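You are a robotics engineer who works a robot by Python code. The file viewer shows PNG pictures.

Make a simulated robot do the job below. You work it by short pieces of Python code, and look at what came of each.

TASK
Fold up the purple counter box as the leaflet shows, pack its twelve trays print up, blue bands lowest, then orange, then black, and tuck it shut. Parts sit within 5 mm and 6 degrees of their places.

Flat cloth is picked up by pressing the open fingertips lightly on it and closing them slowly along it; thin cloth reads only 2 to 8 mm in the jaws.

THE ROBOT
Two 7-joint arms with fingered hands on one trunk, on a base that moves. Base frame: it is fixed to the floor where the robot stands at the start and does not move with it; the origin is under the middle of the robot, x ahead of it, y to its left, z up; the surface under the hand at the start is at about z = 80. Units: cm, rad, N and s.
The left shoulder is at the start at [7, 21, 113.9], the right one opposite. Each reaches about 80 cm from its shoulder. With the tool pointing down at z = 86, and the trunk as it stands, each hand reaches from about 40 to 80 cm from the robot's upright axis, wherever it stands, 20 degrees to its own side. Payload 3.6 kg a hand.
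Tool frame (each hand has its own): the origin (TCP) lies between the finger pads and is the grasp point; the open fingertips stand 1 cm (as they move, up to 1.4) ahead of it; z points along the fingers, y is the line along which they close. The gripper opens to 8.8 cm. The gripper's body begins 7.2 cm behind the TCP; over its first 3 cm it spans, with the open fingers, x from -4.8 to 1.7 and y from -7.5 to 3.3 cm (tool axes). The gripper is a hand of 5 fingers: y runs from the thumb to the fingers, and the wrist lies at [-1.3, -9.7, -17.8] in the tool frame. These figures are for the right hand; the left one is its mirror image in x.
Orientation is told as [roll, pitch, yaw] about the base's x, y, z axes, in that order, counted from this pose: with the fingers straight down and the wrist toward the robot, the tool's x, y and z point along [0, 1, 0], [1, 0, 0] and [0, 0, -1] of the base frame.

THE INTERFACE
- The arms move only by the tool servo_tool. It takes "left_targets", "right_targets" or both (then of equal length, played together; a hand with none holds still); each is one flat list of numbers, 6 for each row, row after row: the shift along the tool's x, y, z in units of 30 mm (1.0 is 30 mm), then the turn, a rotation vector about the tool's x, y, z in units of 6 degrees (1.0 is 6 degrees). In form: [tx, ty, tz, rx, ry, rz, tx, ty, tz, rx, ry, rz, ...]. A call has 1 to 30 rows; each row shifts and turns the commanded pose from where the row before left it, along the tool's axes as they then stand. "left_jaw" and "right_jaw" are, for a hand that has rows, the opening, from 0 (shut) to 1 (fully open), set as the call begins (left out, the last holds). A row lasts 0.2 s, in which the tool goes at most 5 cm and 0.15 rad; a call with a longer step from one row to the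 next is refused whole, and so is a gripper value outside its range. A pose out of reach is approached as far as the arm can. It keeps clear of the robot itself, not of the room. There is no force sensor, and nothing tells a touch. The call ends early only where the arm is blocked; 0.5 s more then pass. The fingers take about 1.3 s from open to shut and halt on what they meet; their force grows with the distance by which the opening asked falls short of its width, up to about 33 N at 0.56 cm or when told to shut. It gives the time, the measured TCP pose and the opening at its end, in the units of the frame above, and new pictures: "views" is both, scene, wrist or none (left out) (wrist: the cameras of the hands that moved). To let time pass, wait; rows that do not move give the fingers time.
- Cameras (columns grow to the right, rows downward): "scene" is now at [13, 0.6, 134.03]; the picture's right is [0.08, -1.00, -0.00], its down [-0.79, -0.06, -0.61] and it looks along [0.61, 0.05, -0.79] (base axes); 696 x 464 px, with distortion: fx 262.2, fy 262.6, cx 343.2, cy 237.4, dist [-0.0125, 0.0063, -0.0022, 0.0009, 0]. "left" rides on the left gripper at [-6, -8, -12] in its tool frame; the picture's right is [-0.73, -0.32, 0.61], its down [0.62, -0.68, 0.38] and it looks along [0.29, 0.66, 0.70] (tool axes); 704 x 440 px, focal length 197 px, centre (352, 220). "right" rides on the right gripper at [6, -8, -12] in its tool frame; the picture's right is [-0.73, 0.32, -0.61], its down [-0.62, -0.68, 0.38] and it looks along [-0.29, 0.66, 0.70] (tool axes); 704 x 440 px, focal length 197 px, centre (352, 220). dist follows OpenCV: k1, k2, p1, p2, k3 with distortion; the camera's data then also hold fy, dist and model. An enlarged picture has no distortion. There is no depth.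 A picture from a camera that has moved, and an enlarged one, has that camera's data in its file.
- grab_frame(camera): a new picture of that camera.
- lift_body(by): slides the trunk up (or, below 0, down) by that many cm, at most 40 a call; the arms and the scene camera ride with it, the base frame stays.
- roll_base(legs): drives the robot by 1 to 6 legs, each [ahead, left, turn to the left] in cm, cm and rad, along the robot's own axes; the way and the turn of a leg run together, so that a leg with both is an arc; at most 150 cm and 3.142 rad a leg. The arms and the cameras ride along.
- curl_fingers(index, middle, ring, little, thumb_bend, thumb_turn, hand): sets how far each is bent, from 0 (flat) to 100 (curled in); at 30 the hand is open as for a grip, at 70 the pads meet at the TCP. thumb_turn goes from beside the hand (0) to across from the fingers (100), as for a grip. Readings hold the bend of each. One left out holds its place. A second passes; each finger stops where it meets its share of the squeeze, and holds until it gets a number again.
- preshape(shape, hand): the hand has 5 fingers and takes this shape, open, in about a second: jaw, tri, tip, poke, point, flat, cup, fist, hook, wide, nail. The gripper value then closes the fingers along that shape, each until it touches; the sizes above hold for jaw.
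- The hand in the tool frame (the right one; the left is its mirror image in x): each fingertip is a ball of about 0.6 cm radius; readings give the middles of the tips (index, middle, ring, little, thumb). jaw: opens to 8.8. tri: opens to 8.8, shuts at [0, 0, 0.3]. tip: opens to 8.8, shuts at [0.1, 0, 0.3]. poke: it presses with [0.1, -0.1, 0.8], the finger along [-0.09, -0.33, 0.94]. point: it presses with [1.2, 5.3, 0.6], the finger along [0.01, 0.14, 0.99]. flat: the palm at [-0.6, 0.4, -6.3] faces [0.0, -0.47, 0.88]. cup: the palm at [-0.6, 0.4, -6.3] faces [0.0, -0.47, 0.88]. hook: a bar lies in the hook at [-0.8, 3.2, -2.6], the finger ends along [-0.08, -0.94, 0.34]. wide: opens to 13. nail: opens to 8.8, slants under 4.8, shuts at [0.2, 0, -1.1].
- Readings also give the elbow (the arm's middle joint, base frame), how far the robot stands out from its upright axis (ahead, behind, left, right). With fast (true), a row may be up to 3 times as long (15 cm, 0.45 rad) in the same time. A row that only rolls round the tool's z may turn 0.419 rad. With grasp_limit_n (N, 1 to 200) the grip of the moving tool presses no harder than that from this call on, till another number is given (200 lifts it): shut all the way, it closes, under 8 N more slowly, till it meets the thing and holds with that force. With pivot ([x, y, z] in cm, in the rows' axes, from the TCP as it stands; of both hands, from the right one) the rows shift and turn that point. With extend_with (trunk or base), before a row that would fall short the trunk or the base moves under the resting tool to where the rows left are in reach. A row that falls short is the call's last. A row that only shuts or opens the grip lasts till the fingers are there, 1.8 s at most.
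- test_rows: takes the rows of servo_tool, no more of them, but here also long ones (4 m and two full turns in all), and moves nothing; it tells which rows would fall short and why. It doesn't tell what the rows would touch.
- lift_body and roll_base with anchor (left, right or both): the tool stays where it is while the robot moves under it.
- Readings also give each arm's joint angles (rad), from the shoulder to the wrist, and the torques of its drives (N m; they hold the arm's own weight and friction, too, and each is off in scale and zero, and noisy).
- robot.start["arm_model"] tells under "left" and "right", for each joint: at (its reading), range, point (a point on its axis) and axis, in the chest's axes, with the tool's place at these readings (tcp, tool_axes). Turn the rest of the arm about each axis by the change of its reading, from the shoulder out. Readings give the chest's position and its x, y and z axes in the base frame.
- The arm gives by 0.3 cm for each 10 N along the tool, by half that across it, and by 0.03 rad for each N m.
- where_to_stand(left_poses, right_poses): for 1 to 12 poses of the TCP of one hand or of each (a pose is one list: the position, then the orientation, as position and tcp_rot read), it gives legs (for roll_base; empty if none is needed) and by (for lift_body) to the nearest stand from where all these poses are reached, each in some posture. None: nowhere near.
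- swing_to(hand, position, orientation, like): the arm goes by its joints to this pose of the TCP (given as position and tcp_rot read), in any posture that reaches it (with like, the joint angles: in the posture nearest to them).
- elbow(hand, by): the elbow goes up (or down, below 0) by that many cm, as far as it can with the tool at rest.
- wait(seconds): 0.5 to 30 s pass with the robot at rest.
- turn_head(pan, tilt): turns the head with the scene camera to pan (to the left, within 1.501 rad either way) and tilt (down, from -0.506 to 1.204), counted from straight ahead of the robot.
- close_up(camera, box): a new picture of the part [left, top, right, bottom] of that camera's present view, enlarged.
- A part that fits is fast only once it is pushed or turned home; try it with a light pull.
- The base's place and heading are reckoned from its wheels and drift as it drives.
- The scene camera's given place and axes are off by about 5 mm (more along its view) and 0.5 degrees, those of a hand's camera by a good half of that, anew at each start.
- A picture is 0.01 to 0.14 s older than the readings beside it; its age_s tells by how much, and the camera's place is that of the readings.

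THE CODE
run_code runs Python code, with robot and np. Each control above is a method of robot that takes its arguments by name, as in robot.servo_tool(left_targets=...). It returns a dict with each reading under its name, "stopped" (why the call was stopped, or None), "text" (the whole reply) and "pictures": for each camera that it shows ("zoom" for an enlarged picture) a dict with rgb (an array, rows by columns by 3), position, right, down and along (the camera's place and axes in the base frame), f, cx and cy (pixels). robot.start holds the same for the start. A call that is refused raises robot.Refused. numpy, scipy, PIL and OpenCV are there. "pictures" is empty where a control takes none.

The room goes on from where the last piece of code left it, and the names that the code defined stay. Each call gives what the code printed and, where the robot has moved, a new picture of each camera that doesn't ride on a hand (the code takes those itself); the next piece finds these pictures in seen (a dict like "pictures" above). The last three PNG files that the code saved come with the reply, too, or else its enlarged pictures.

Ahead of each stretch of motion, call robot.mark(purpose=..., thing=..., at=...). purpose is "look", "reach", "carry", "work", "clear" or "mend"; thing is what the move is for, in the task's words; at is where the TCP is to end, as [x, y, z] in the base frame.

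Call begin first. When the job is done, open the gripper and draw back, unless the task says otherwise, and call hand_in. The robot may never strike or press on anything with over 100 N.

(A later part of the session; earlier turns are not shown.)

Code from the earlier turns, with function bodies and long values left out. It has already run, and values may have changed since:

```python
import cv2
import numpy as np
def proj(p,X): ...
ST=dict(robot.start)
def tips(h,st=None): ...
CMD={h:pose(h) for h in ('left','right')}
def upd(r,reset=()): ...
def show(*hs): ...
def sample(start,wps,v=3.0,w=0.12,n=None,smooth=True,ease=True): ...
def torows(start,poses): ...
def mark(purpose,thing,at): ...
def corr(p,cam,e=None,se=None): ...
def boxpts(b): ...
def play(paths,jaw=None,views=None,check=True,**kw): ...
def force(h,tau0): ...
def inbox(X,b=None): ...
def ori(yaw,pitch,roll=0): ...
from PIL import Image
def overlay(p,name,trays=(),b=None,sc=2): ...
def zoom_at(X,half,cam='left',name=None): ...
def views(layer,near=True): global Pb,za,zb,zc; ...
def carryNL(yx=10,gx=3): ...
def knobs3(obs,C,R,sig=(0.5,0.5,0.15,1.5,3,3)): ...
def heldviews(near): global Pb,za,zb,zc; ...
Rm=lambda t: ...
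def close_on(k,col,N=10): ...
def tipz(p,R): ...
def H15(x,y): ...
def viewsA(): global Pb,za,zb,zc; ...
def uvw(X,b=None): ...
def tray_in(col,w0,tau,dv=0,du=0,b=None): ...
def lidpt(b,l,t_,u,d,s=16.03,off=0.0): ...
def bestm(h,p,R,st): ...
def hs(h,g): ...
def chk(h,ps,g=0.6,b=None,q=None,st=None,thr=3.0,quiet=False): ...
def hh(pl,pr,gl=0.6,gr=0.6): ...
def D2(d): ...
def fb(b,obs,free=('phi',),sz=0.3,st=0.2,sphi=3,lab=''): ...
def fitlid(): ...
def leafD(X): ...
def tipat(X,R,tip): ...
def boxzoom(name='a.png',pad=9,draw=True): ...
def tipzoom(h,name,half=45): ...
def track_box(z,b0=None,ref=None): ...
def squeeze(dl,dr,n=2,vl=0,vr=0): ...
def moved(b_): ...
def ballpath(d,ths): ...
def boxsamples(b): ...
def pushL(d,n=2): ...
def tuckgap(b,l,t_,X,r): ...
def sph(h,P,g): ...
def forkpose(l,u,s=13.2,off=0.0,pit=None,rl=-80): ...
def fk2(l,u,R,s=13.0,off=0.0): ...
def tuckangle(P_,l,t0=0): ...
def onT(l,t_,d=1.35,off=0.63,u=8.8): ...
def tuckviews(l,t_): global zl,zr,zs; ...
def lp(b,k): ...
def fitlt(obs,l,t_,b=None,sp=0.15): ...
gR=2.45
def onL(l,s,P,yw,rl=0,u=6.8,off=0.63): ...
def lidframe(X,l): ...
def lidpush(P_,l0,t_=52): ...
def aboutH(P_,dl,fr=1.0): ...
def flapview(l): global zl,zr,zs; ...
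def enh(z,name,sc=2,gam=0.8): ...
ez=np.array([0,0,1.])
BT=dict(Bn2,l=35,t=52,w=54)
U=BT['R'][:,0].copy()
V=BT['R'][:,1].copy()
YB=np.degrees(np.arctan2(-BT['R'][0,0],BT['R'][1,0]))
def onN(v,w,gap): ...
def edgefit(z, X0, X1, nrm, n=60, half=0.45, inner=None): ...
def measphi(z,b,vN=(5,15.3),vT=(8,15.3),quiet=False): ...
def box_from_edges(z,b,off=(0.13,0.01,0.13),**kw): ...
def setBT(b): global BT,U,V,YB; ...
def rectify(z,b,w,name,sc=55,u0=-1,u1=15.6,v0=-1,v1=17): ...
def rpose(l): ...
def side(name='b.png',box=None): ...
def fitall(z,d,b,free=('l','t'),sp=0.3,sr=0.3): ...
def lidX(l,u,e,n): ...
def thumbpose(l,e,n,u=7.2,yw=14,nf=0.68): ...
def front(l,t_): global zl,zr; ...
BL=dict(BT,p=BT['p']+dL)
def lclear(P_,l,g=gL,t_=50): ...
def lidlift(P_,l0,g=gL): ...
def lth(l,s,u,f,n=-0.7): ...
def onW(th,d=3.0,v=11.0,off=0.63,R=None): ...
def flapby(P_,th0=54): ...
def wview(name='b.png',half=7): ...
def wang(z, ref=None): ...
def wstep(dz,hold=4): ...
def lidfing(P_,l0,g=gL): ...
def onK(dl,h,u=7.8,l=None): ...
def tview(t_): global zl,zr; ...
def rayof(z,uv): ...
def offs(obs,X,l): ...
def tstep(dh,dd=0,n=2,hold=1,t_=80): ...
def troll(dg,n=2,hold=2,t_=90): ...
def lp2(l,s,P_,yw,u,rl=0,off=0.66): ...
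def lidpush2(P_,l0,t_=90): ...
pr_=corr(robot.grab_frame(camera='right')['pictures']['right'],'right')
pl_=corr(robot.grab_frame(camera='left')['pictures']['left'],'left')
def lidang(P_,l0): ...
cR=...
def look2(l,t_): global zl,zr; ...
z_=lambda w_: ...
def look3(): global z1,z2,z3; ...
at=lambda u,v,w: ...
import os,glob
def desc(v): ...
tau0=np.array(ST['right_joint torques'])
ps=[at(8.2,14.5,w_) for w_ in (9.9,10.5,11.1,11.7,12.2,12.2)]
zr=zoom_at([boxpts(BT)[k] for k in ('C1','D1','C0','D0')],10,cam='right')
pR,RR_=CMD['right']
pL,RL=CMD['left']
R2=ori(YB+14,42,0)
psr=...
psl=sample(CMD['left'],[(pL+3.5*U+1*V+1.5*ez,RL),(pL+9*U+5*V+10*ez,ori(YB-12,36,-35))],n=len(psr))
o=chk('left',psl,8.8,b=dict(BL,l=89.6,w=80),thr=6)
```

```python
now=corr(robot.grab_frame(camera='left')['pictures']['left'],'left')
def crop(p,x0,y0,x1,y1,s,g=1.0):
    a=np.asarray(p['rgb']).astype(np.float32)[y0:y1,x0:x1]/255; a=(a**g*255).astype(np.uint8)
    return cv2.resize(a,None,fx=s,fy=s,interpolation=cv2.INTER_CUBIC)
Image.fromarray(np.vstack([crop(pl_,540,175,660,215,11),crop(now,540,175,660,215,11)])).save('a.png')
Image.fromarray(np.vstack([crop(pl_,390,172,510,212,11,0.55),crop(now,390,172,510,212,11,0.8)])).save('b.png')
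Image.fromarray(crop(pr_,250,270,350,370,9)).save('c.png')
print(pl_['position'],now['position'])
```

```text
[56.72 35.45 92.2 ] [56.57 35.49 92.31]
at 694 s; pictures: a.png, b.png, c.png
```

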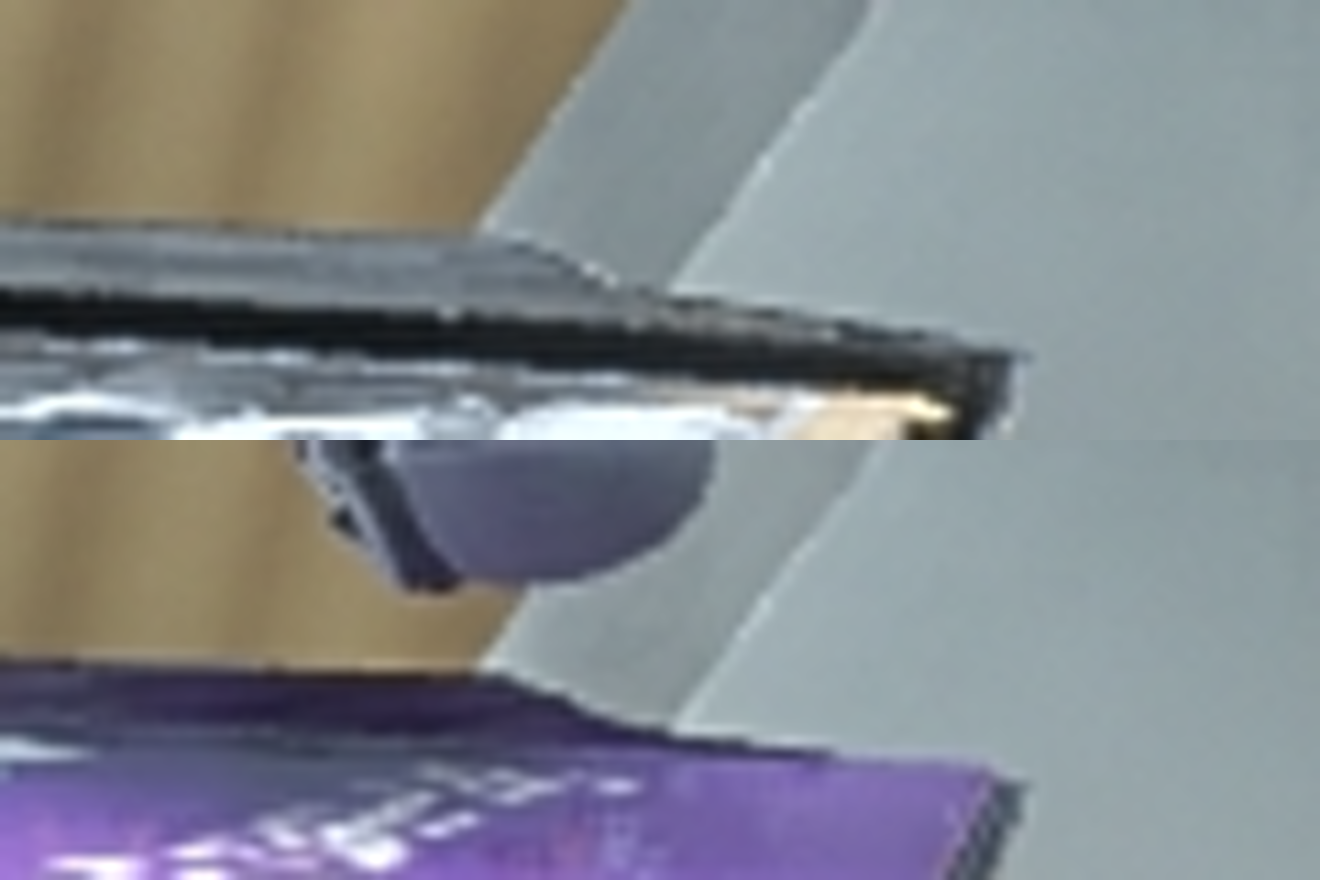

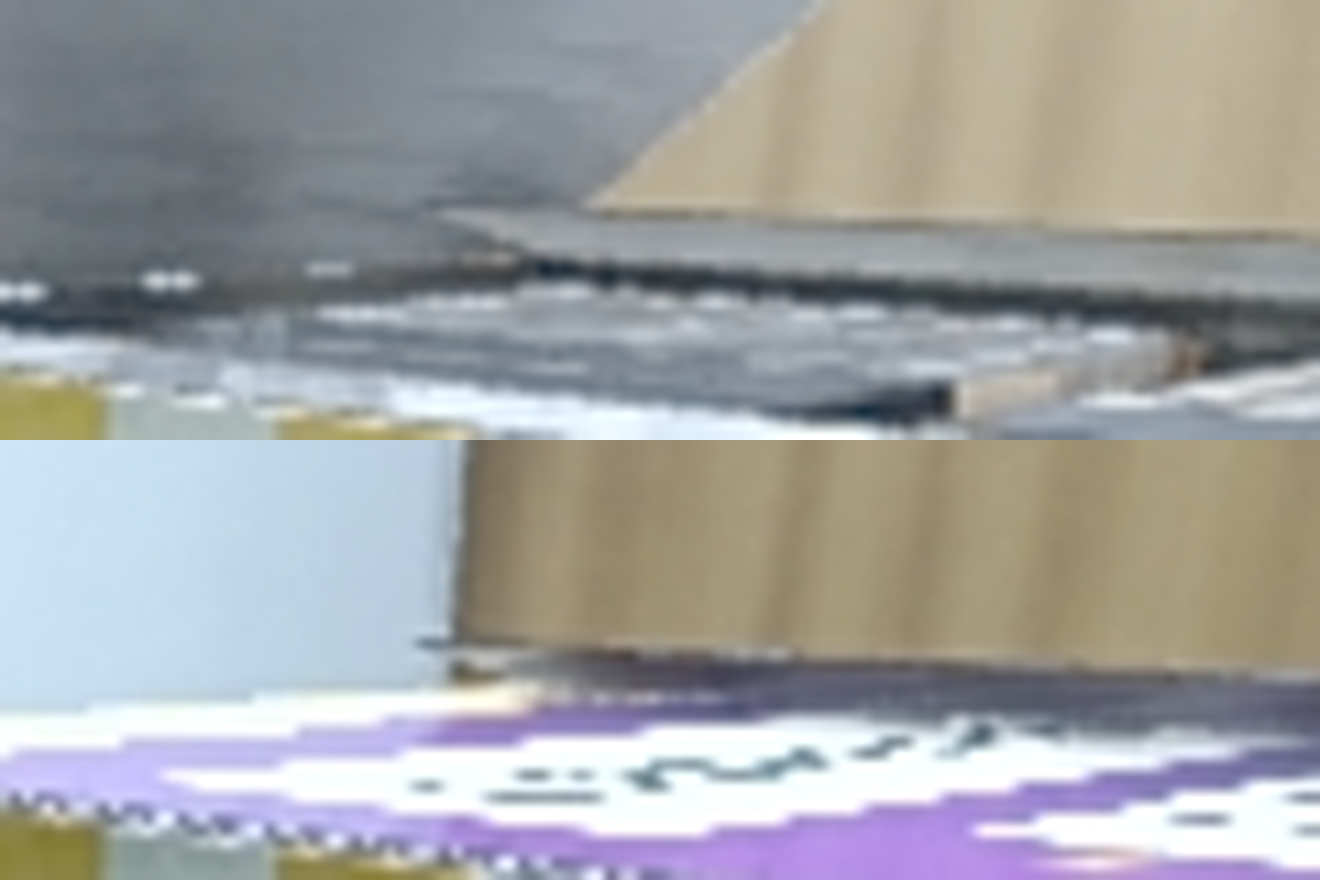

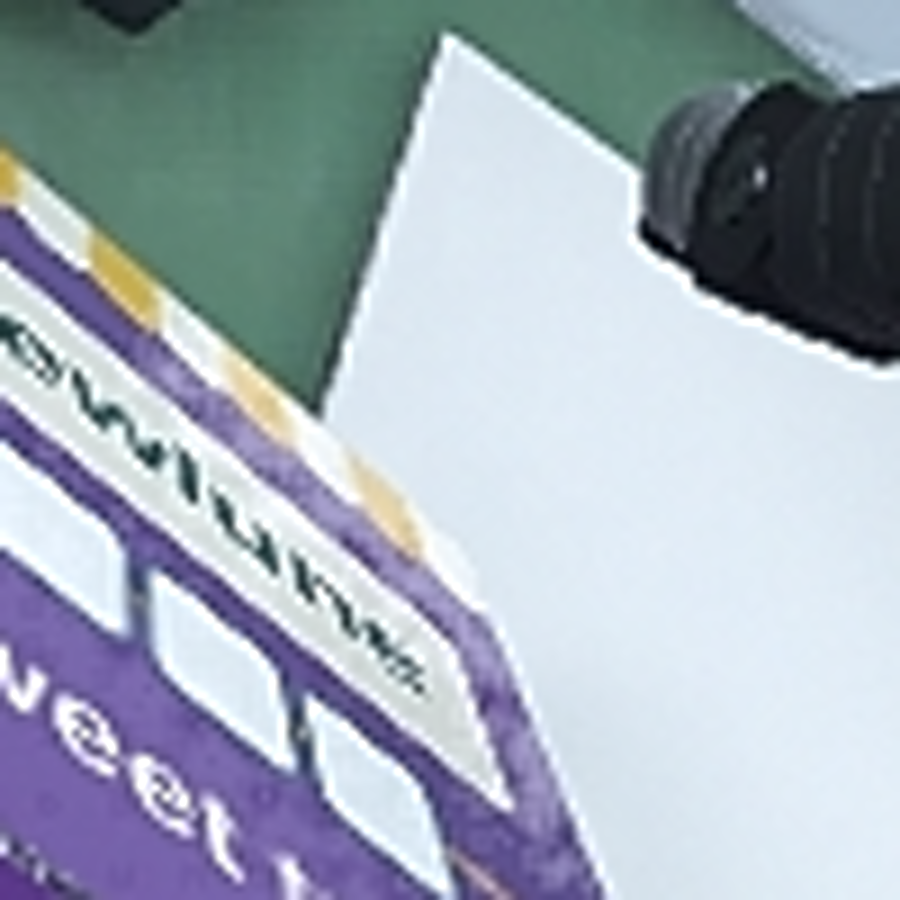

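```python
fs=sorted(glob.glob('pics/*'),key=os.path.getmtime); print(len(fs)); print([os.path.basename(f) for f in fs[-330:]])
```

```text
2714
['1986_zoom.json', '1542_right.png', '612_scene.json', '1828_scene.json', '797_zoom.json', '1697_right.png', '700_zoom.png', '424_left.png', '1901_right.png', '1925_zoom.json', '884_zoom.json', '1142_left.json', '610_left.png', '1176_scene.png', '1879_zoom.json', '1575_right.json', '334_zoom.json', '1405_zoom.json', '248_zoom.json', '936_scene.png', '1220_left.png', '1858_scene.json', '1097_left.png', '066_zoom.png', '025_zoom.png', '571_zoom.json', '648_left.json', '734_zoom.json', '649_zoom.png', '528_left.png', '1692_scene.json', '1614_scene.png', '694_left.json', '1255_zoom.png', '1143_zoom.png', '1171_zoom.json', '1324_zoom.png', '1573_left.png', '1517_left.json', '351_zoom.json', '1762_left.json', '1787_zoom.png', '1396_scene.png', '1574_zoom.png', '1414_zoom.png', '1584_zoom.json', '1842_right.png', '829_zoom.png', '998_zoom.json', '063_scene.json', '1206_scene.png', '1039_zoom.png', '353_scene.json', '798_left.png', '1893_zoom.png', '1611_zoom.json', '1535_right.json', '1952_zoom.json', '003_zoom.png', '912_zoom.png', '967_left.json', '625_zoom.png', '1591_zoom.png', '966_zoom.png', '513_zoom.png', '1272_left.png', '570_left.png', '316_zoom.png', '1810_scene.json', '931_zoom.png', '1145_zoom.json', '799_zoom.json', '1660_zoom.png', '1511_zoom.png', '087_scene.png', '701_scene.png', '1413_scene.json', '455_zoom.json', '1720_left.json', '372_zoom.png', '1849_scene.json', '1586_zoom.json', '1992_left.png', '160_zoom.json', '072_zoom.png', '933_zoom.json', '1274_left.json', '407_scene.png', '635_scene.png', '343_scene.png', '624_left.json', '1056_zoom.json', '1337_zoom.json', '1069_left.json', '652_scene.json', '1985_scene.json',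 '1544_left.png', '1710_scene.png', '909_left.json', '1861_zoom.json', '1405_zoom.png', '850_left.json', '343_scene.json', '180_zoom.png', '028_zoom.png', '1333_left.json', '1720_left.png', '1778_zoom.png', '1552_zoom.json', '966_zoom.json', '1674_zoom.json', '1917_scene.png', '1454_left.png', '545_left.png', '770_zoom.png', '1239_scene.json', '1164_left.png', '1528_right.json', '1195_zoom.png', '384_zoom.json', '1166_scene.json', '1874_right.json', '1182_zoom.json', '1194_left.json', '609_zoom.json', '009_zoom.json', '794_zoom.json', '1660_zoom.json', '227_zoom.json', '642_left.png', '1479_scene.png', '836_zoom.png', '079_zoom.json', '1886_right.png', '1695_left.json', '748_zoom.json', '1984_zoom.json', '1080_left.png', '1645_zoom.json', '194_zoom.png', '1321_left.json', '413_scene.json', '034_zoom.png', '203_zoom.json', '1400_scene.png', '1987_right.json', '1111_scene.json', '1395_zoom.json', '1509_zoom.png', '002_zoom.png', '1878_left.png', '864_zoom.png', '423_zoom.json', '028_zoom.json', '1691_left.json', '821_zoom.json', '1502_zoom.json', '923_left.json', '865_left.json', '1666_zoom.png', '1337_zoom.png', '1097_left.json', '852_left.json', '961_zoom.png', '1137_scene.png', '452_scene.json', '125_scene.json', '1909_scene.png', '942_left.png', '601_scene.png', '795_scene.json', '1527_zoom.png', '1992_left.json', '327_zoom.json', '690_left.png', '1355_zoom.png', '279_zoom.png', '1429_scene.png', '1109_left.json', '1818_zoom.png', '1402_scene.json', '1648_right.json', '136_scene.png', '198_zoom.png', '573_left.png', '327_zoom.png', '496_zoom.png', '085_zoom.png', '619_scene.png', '1383_right.png', '643_zoom.json', '318_scene.json', '1908_zoom.json', '745_left.png', '1236_zoom.png', '162_scene.png', '1982_zoom.json', '1332_zoom.png', '1648_right.png', '461_scene.json',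 '1794_right.json', '507_left.json', '298_zoom.png', '1678_zoom.json', '202_zoom.png', '215_scene.json', '941_zoom.png', '1155_zoom.png', '300_scene.json', '1802_right.json', '1800_left.json', '1771_zoom.json', '352_zoom.png', '1824_right.json', '213_zoom.png', '1442_left.json', '560_zoom.png', '1781_zoom.json', '1236_zoom.json', '1888_scene.png', '026_zoom.png', '1390_scene.png', '1857_zoom.json', '272_scene.png', '355_zoom.png', '1196_scene.png', '979_zoom.json', '1798_zoom.png', '1476_scene.json', '1361_zoom.png', '974_left.json', '1548_scene.png', '1831_zoom.png', '146_zoom.png', '754_left.json', '680_left.json', '005_zoom.json', '1561_left.json', '264_zoom.json', '1319_left.png', '015_zoom.png', '1815_left.json', '934_left.png', '473_zoom.png', '817_zoom.json', '844_zoom.png', '1623_right.json', '1926_scene.json', '600_zoom.png', '1878_left.json', '061_scene.png', '1305_left.json', '699_left.png', '1316_scene.png', '1763_zoom.json', '1262_left.json', '445_zoom.json', '1564_scene.png', '1777_left.json', '001_scene.json', '305_zoom.png', '1966_scene.json', '1662_zoom.png', '1106_zoom.json', '1690_zoom.png', '523_zoom.json', '1323_left.png', '1795_zoom.png', '970_zoom.png', '394_zoom.png', '724_zoom.png', '1639_zoom.json', '562_zoom.json', '1091_scene.png', '068_zoom.json', '1046_zoom.png', '1551_right.json', '1120_zoom.json', '824_scene.json', '620_left.json', '000_right.json', '1626_right.json', '1736_right.png', '797_zoom.png', '1767_left.json', '506_zoom.json', '043_scene.png', '1873_zoom.png', '1009_scene.png', '865_left.png', '372_zoom.json', '1682_scene.png', '1744_zoom.json', '1633_zoom.json', '1490_scene.png', '1275_zoom.json', '1546_scene.png', '576_left.json', '1855_zoom.png', '463_zoom.png', '1698_zoom.json', '1144_left.json', '1569_left.png', '960_left.json',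 '1700_zoom.json', '833_zoom.png', '432_zoom.png', '1741_zoom.json', '883_left.json', '631_left.png', '086_zoom.png', '1615_zoom.png', '1409_zoom.json', '906_scene.png', '1570_zoom.png', '019_scene.png', '911_left.png', '738_left.png', '1864_scene.png', '1571_scene.png', '131_zoom.json', '363_scene.json', '346_zoom.json', '031_zoom.png', '1701_scene.json', '935_zoom.json', '1754_left.png', '1578_zoom.png', '501_left.png', '1345_left.json']
at 694 s; pictures: none, as the robot has not moved
```

```python
fs=sorted([f for f in glob.glob('pics/*.png')],key=lambda f:int(os.path.basename(f).split('_')[0]))
num=lambda f:int(os.path.basename(f).split('_')[0])
def sheet(sel,name,cols=6,w=260):
    ims=[]
    for f in sel:
        a=np.array(Image.open(f).convert('RGB')); a=cv2.resize(a,(w,int(w*0.64)),interpolation=cv2.INTER_AREA); cv2.putText(a,os.path.basename(f)[:-4],(3,14),0,0.5,(255,255,0),1); ims.append(a)
    while len(ims)%cols: ims.append(np.zeros_like(ims[0]))
    Image.fromarray(np.vstack([np.hstack(ims[i:i+cols]) for i in range(0,len(ims),cols)])).save(name)
sel=[f for f in fs if 1500<=num(f)<1860 and 'zoom' in f]; print(len(sel))
sheet(sel[:42],'a.png'); sheet(sel[42:84],'b.png'); sheet(sel[84:126],'c.png')
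```

```text
110
at 694 s; pictures: a.png, b.png, c.png
```

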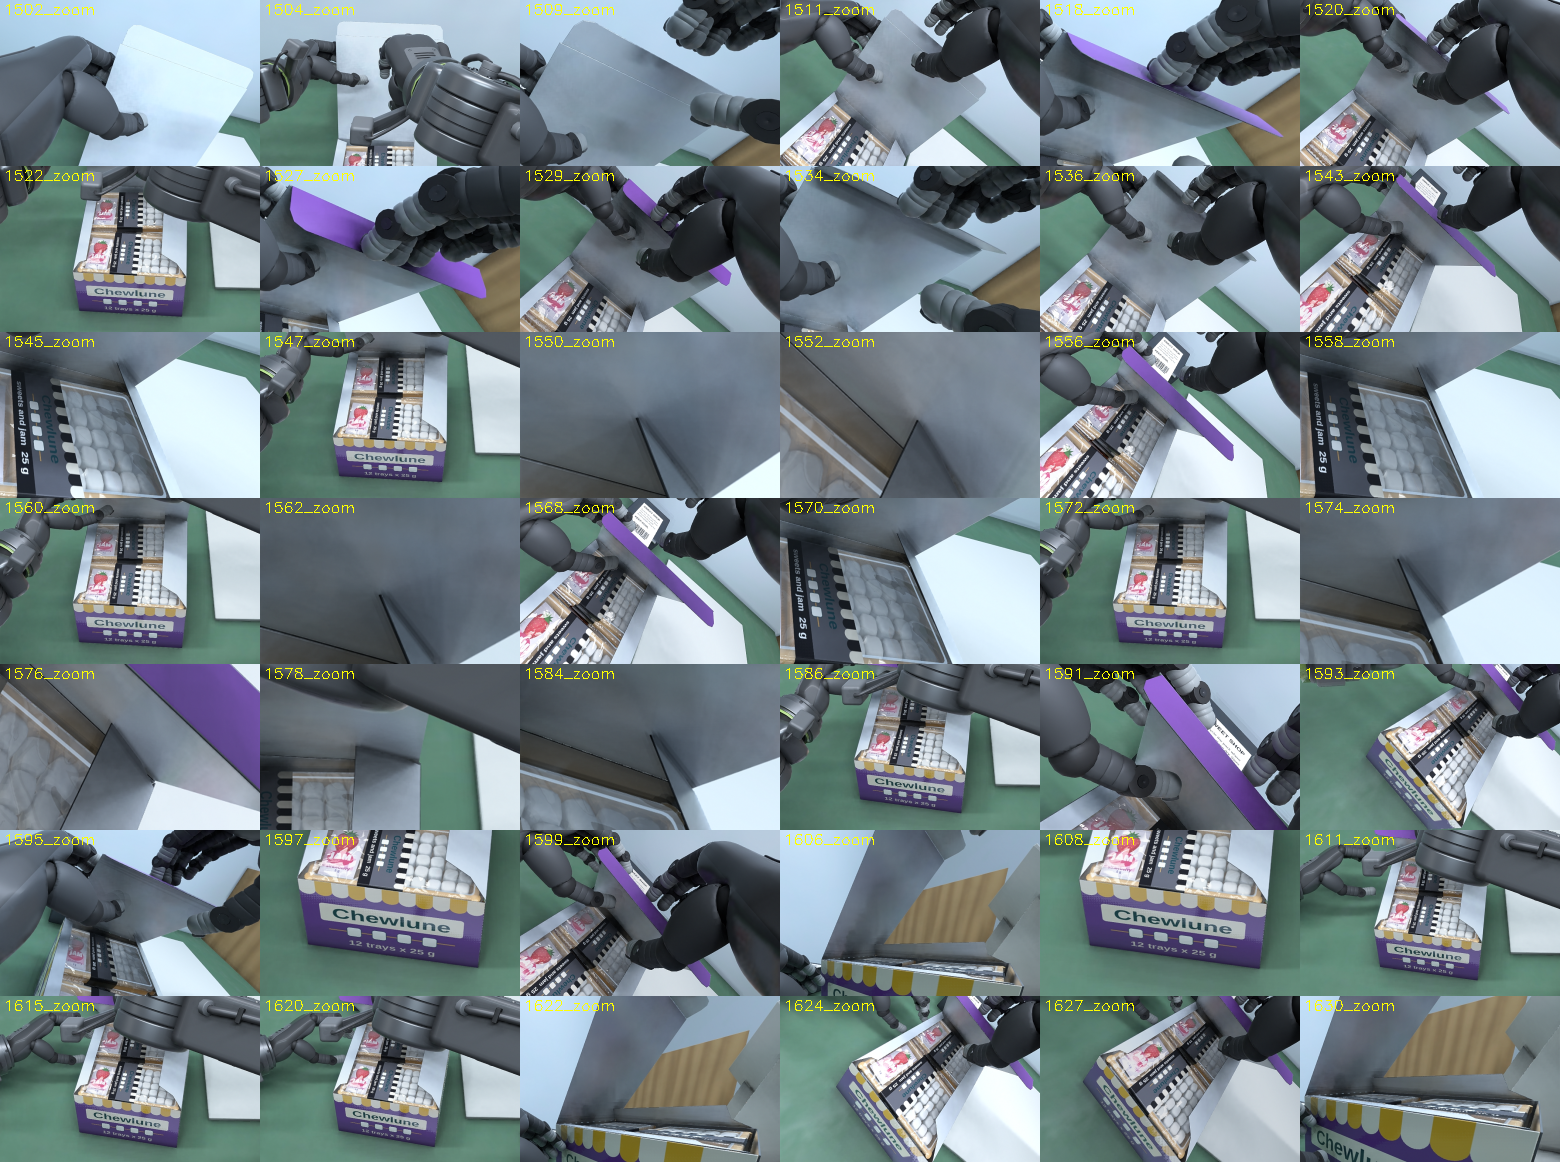

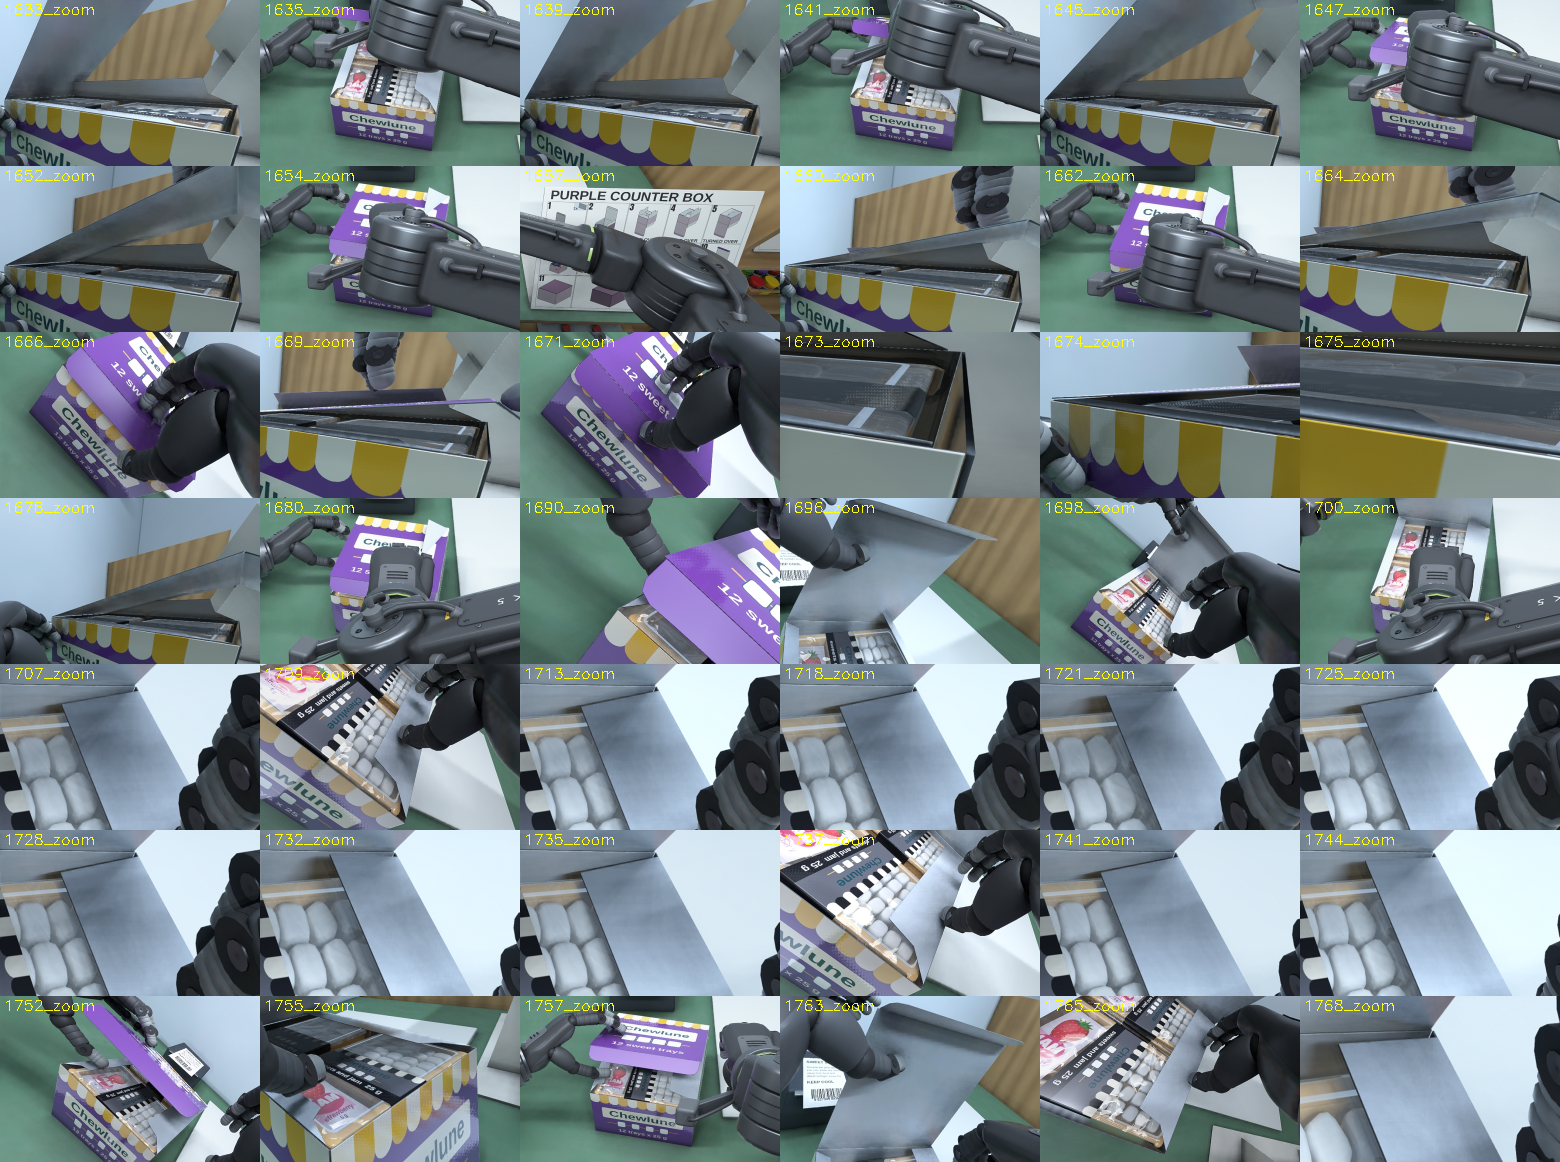

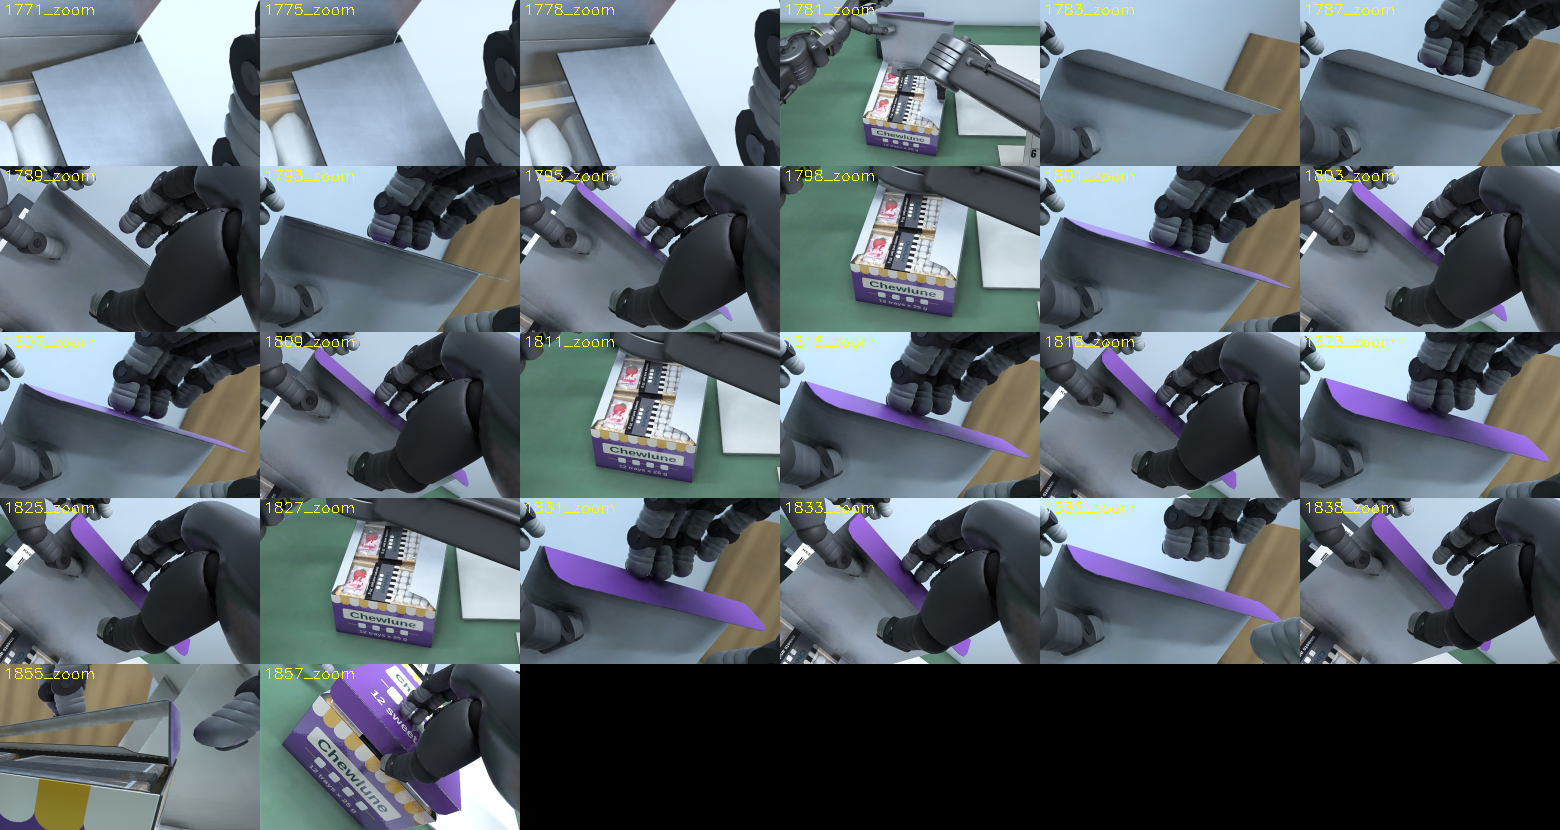

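```python
sel=[f for f in fs if 1385<=num(f)<1502 and 'zoom' in f]; print(len(sel))
sheet(sel[:16],'a.png',cols=4,w=390); sheet(sel[16:32],'b.png',cols=4,w=390); sheet(sel[32:48],'c.png',cols=4,w=390)
```

```text
33
at 694 s; pictures: a.png, b.png, c.png
```

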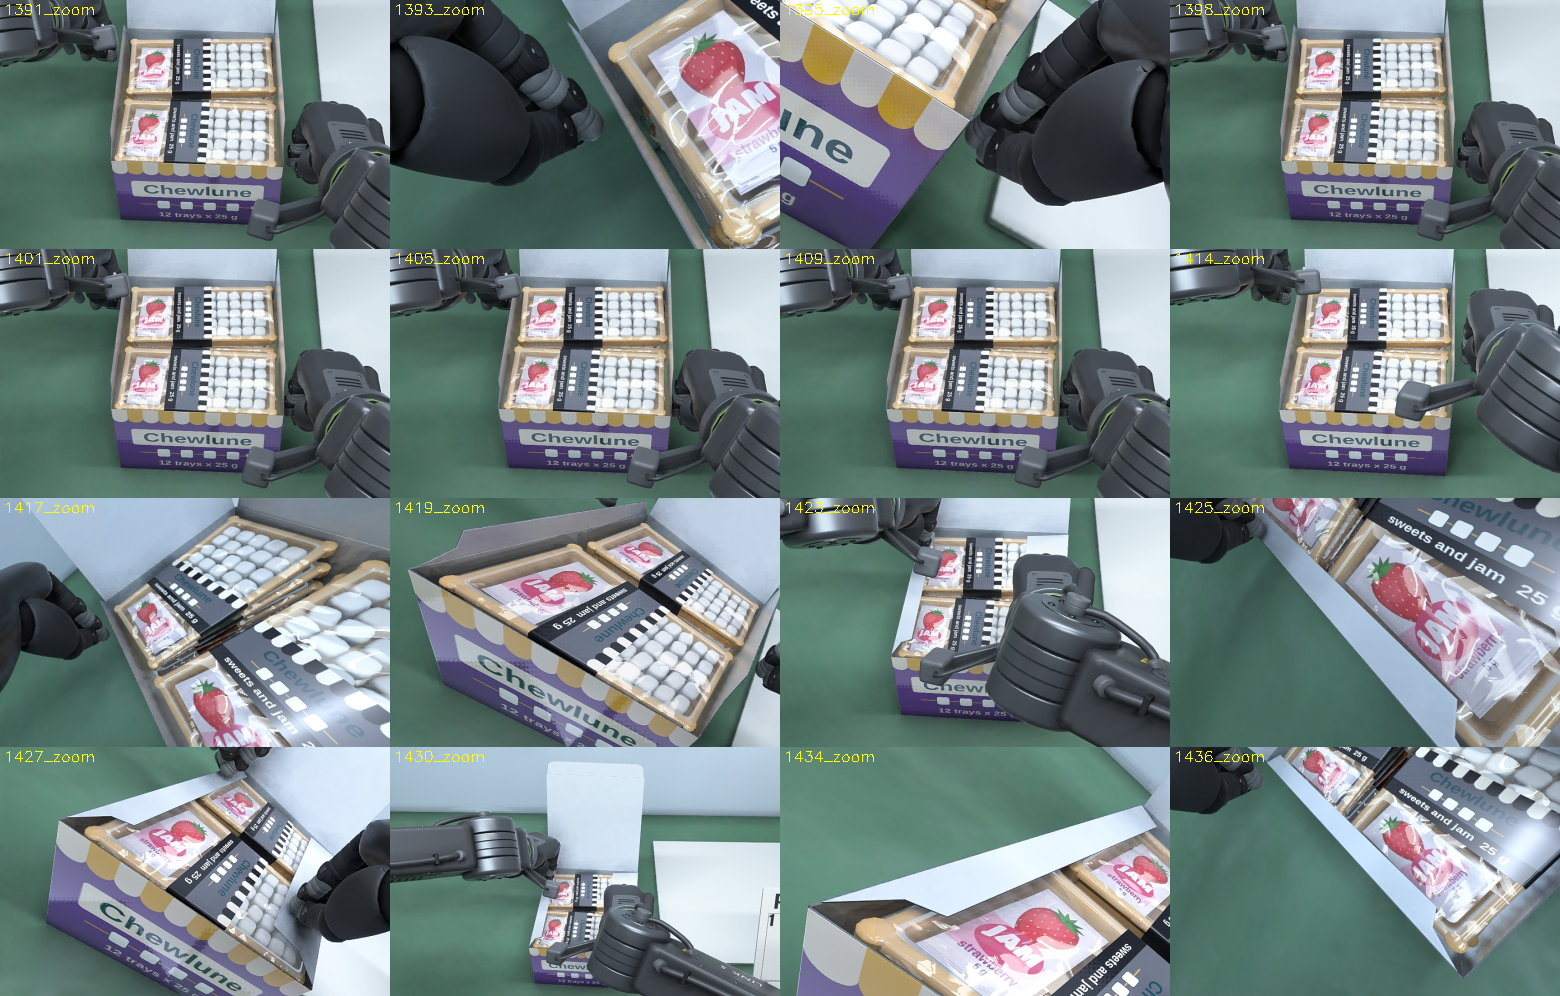

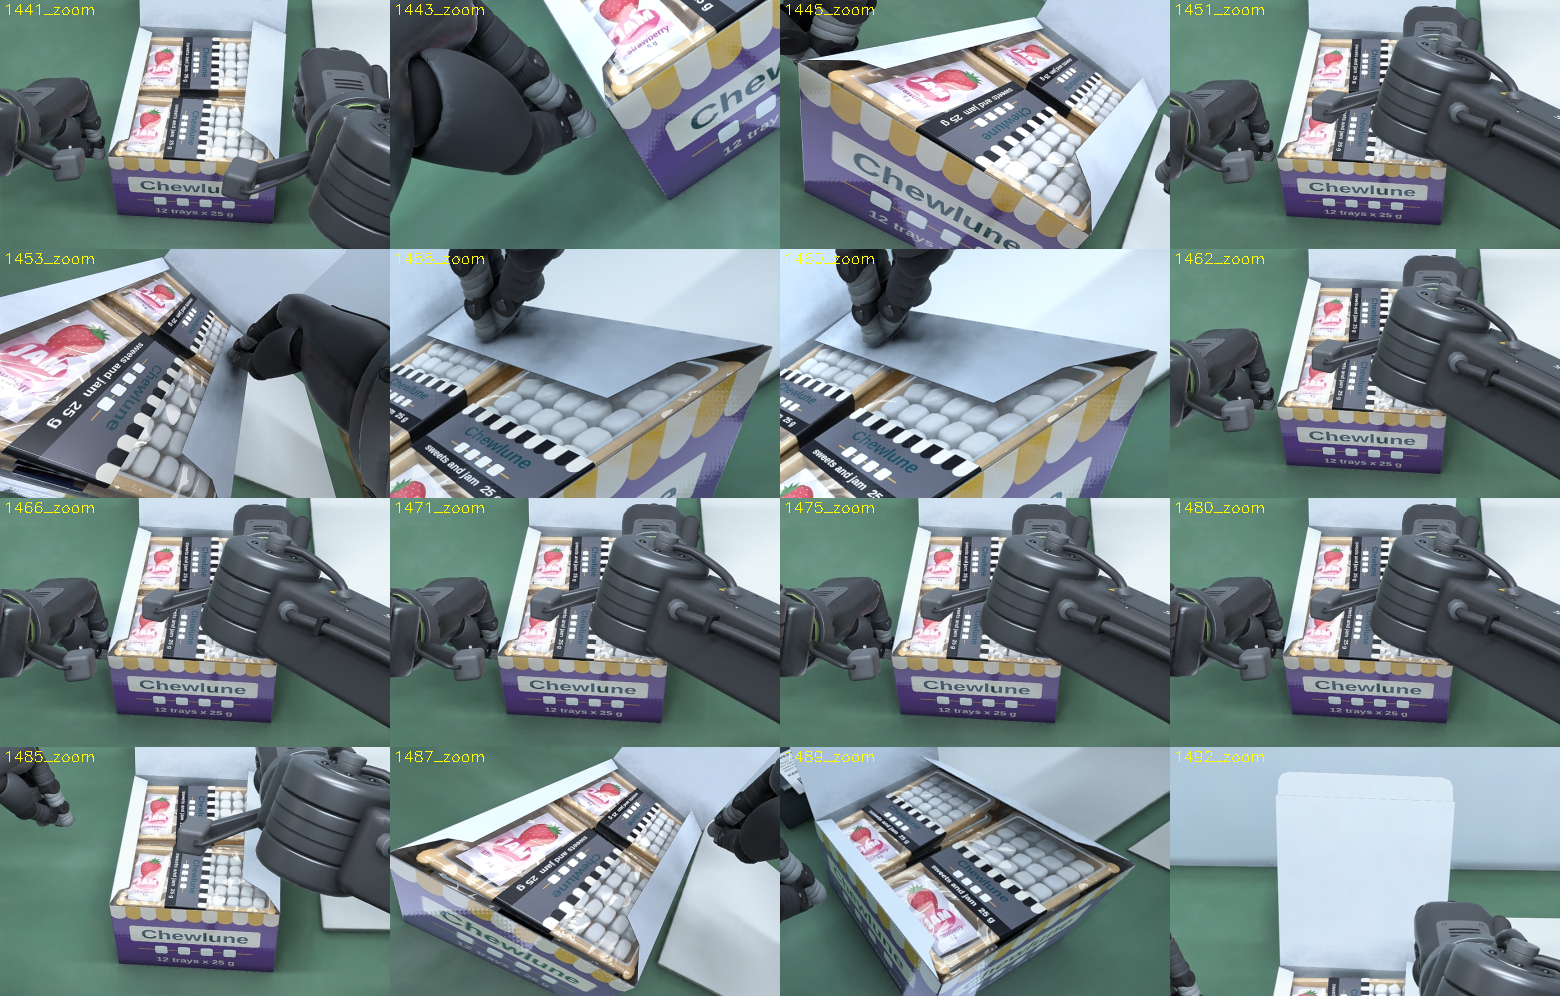

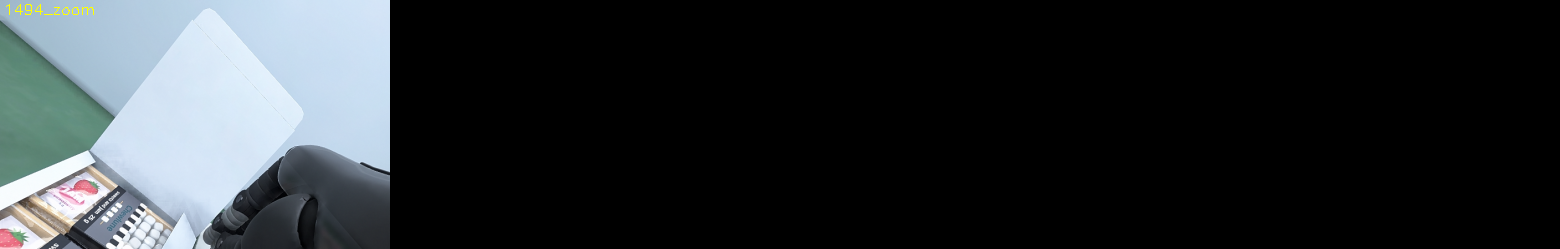

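```python
o=chk('right',psr,5.0,b=dict(cR,l=89.6,w=80),thr=3); o=chk('left',psl,5.0,b=dict(BL,l=89.6,w=80),thr=3)
mark('clear','purple counter box',psr[-1][0])
r=play({'left':psl,'right':psr},jaw={'left':1.0,'right':1.0}); show()
z3=zoom_at([boxpts(BT)[k] for k in ('A1','B1','C1','D1','C0','D0')],14,cam='scene'); overlay(z3,'a.png',[],None,sc=2)
z2=zoom_at([boxpts(BL)[k] for k in ('A1','B1','C1','D1','B0','C0')],10,cam='left'); overlay(z2,'b.png',[],None,sc=2)
z4=zoom_at([boxpts(BT)[k] for k in ('A1','B1','C1','D1','C0','D0')],10,cam='right'); overlay(z4,'c.png',[],None,sc=2)
print({k:(proj(z3,boxpts(BT)[k])[0]*2).round(0).tolist() for k in ('A1','B1','C1','D1','C0','D0')})
```

```text
right 10 {} arm: m 0.08 clr 11.8 err 0.0 [ 1.24  0.35 -1.46  2.03 -0.02 -1.24  1.36] [ 23. -23. 117.]
left 10 {'N': (2.42, 'idx', 0), 'Kw': (2.53, 'idx', 0), 'n': (2.46, 'idx', 0), 'l': (2.56, 'idx', 0), 'table': (2.84, 'th', 0)} arm: m 0.30 clr 10.8 err 0.0 [-0.19  0.87  0.19  1.5  -0.85  0.68  2.14] [ 25.  56. 106.]
left p [63.3  35.05 96.53] z [ 0.21 -0.72 -0.66] y [ 0.74 -0.33  0.59] err [-0.26  0.02  0.  ] 0.2deg gap 8.65 q [-0.22  0.89  0.2   1.52 -0.83  0.67  2.13]
right p [ 54.11   5.01 112.85] z [ 0.67  0.02 -0.74] y [0.74 0.03 0.67] err [ 0.11  0.01 -0.15] 0.2deg gap 8.81 q [ 1.24  0.35 -1.45  2.04 -0.03 -1.24  1.35]
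{'A1': [989.0, 195.0], 'B1': [548.0, 132.0], 'C1': [410.0, 527.0], 'D1': [918.0, 612.0], 'C0': [440.0, 713.0], 'D0': [899.0, 795.0]}
at 697 s; pictures: scene, a.png, b.png, c.png
```

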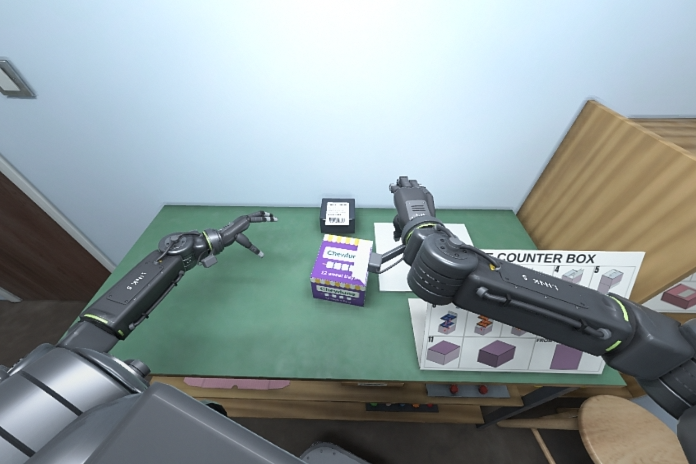

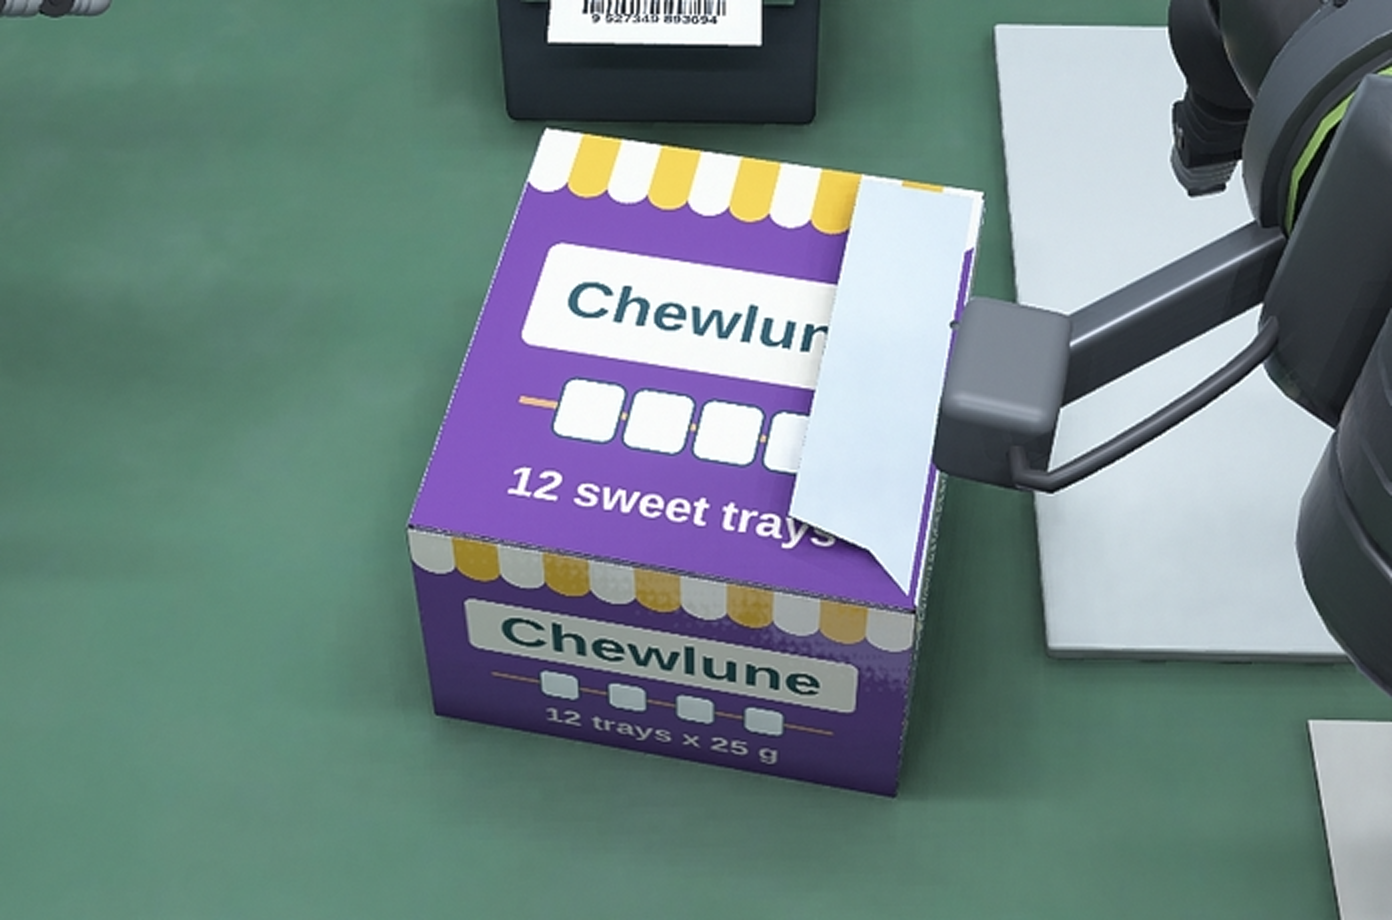

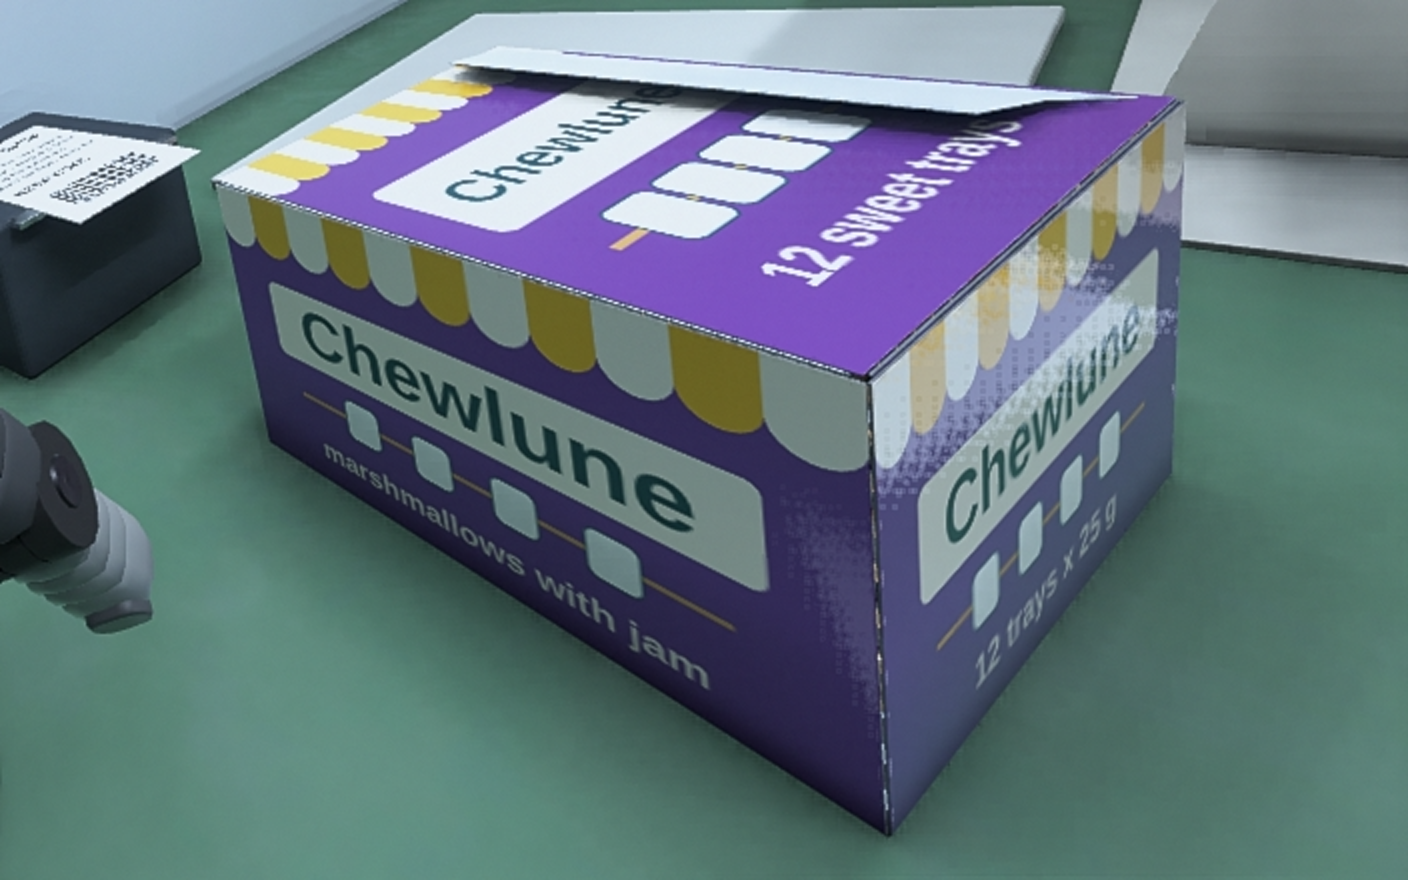

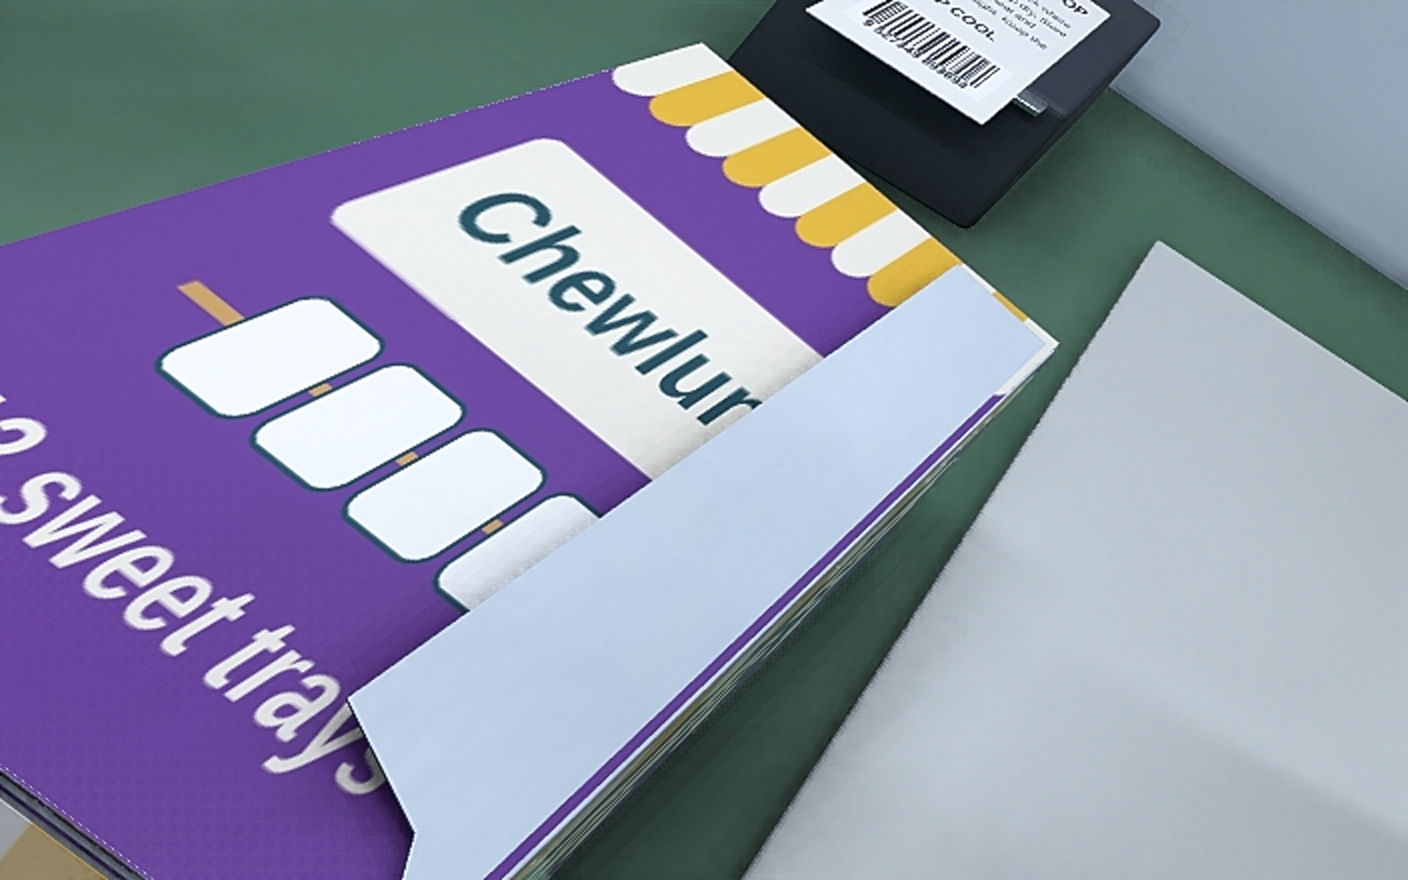

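Request:
hand_in()

```text
Handed in.
```

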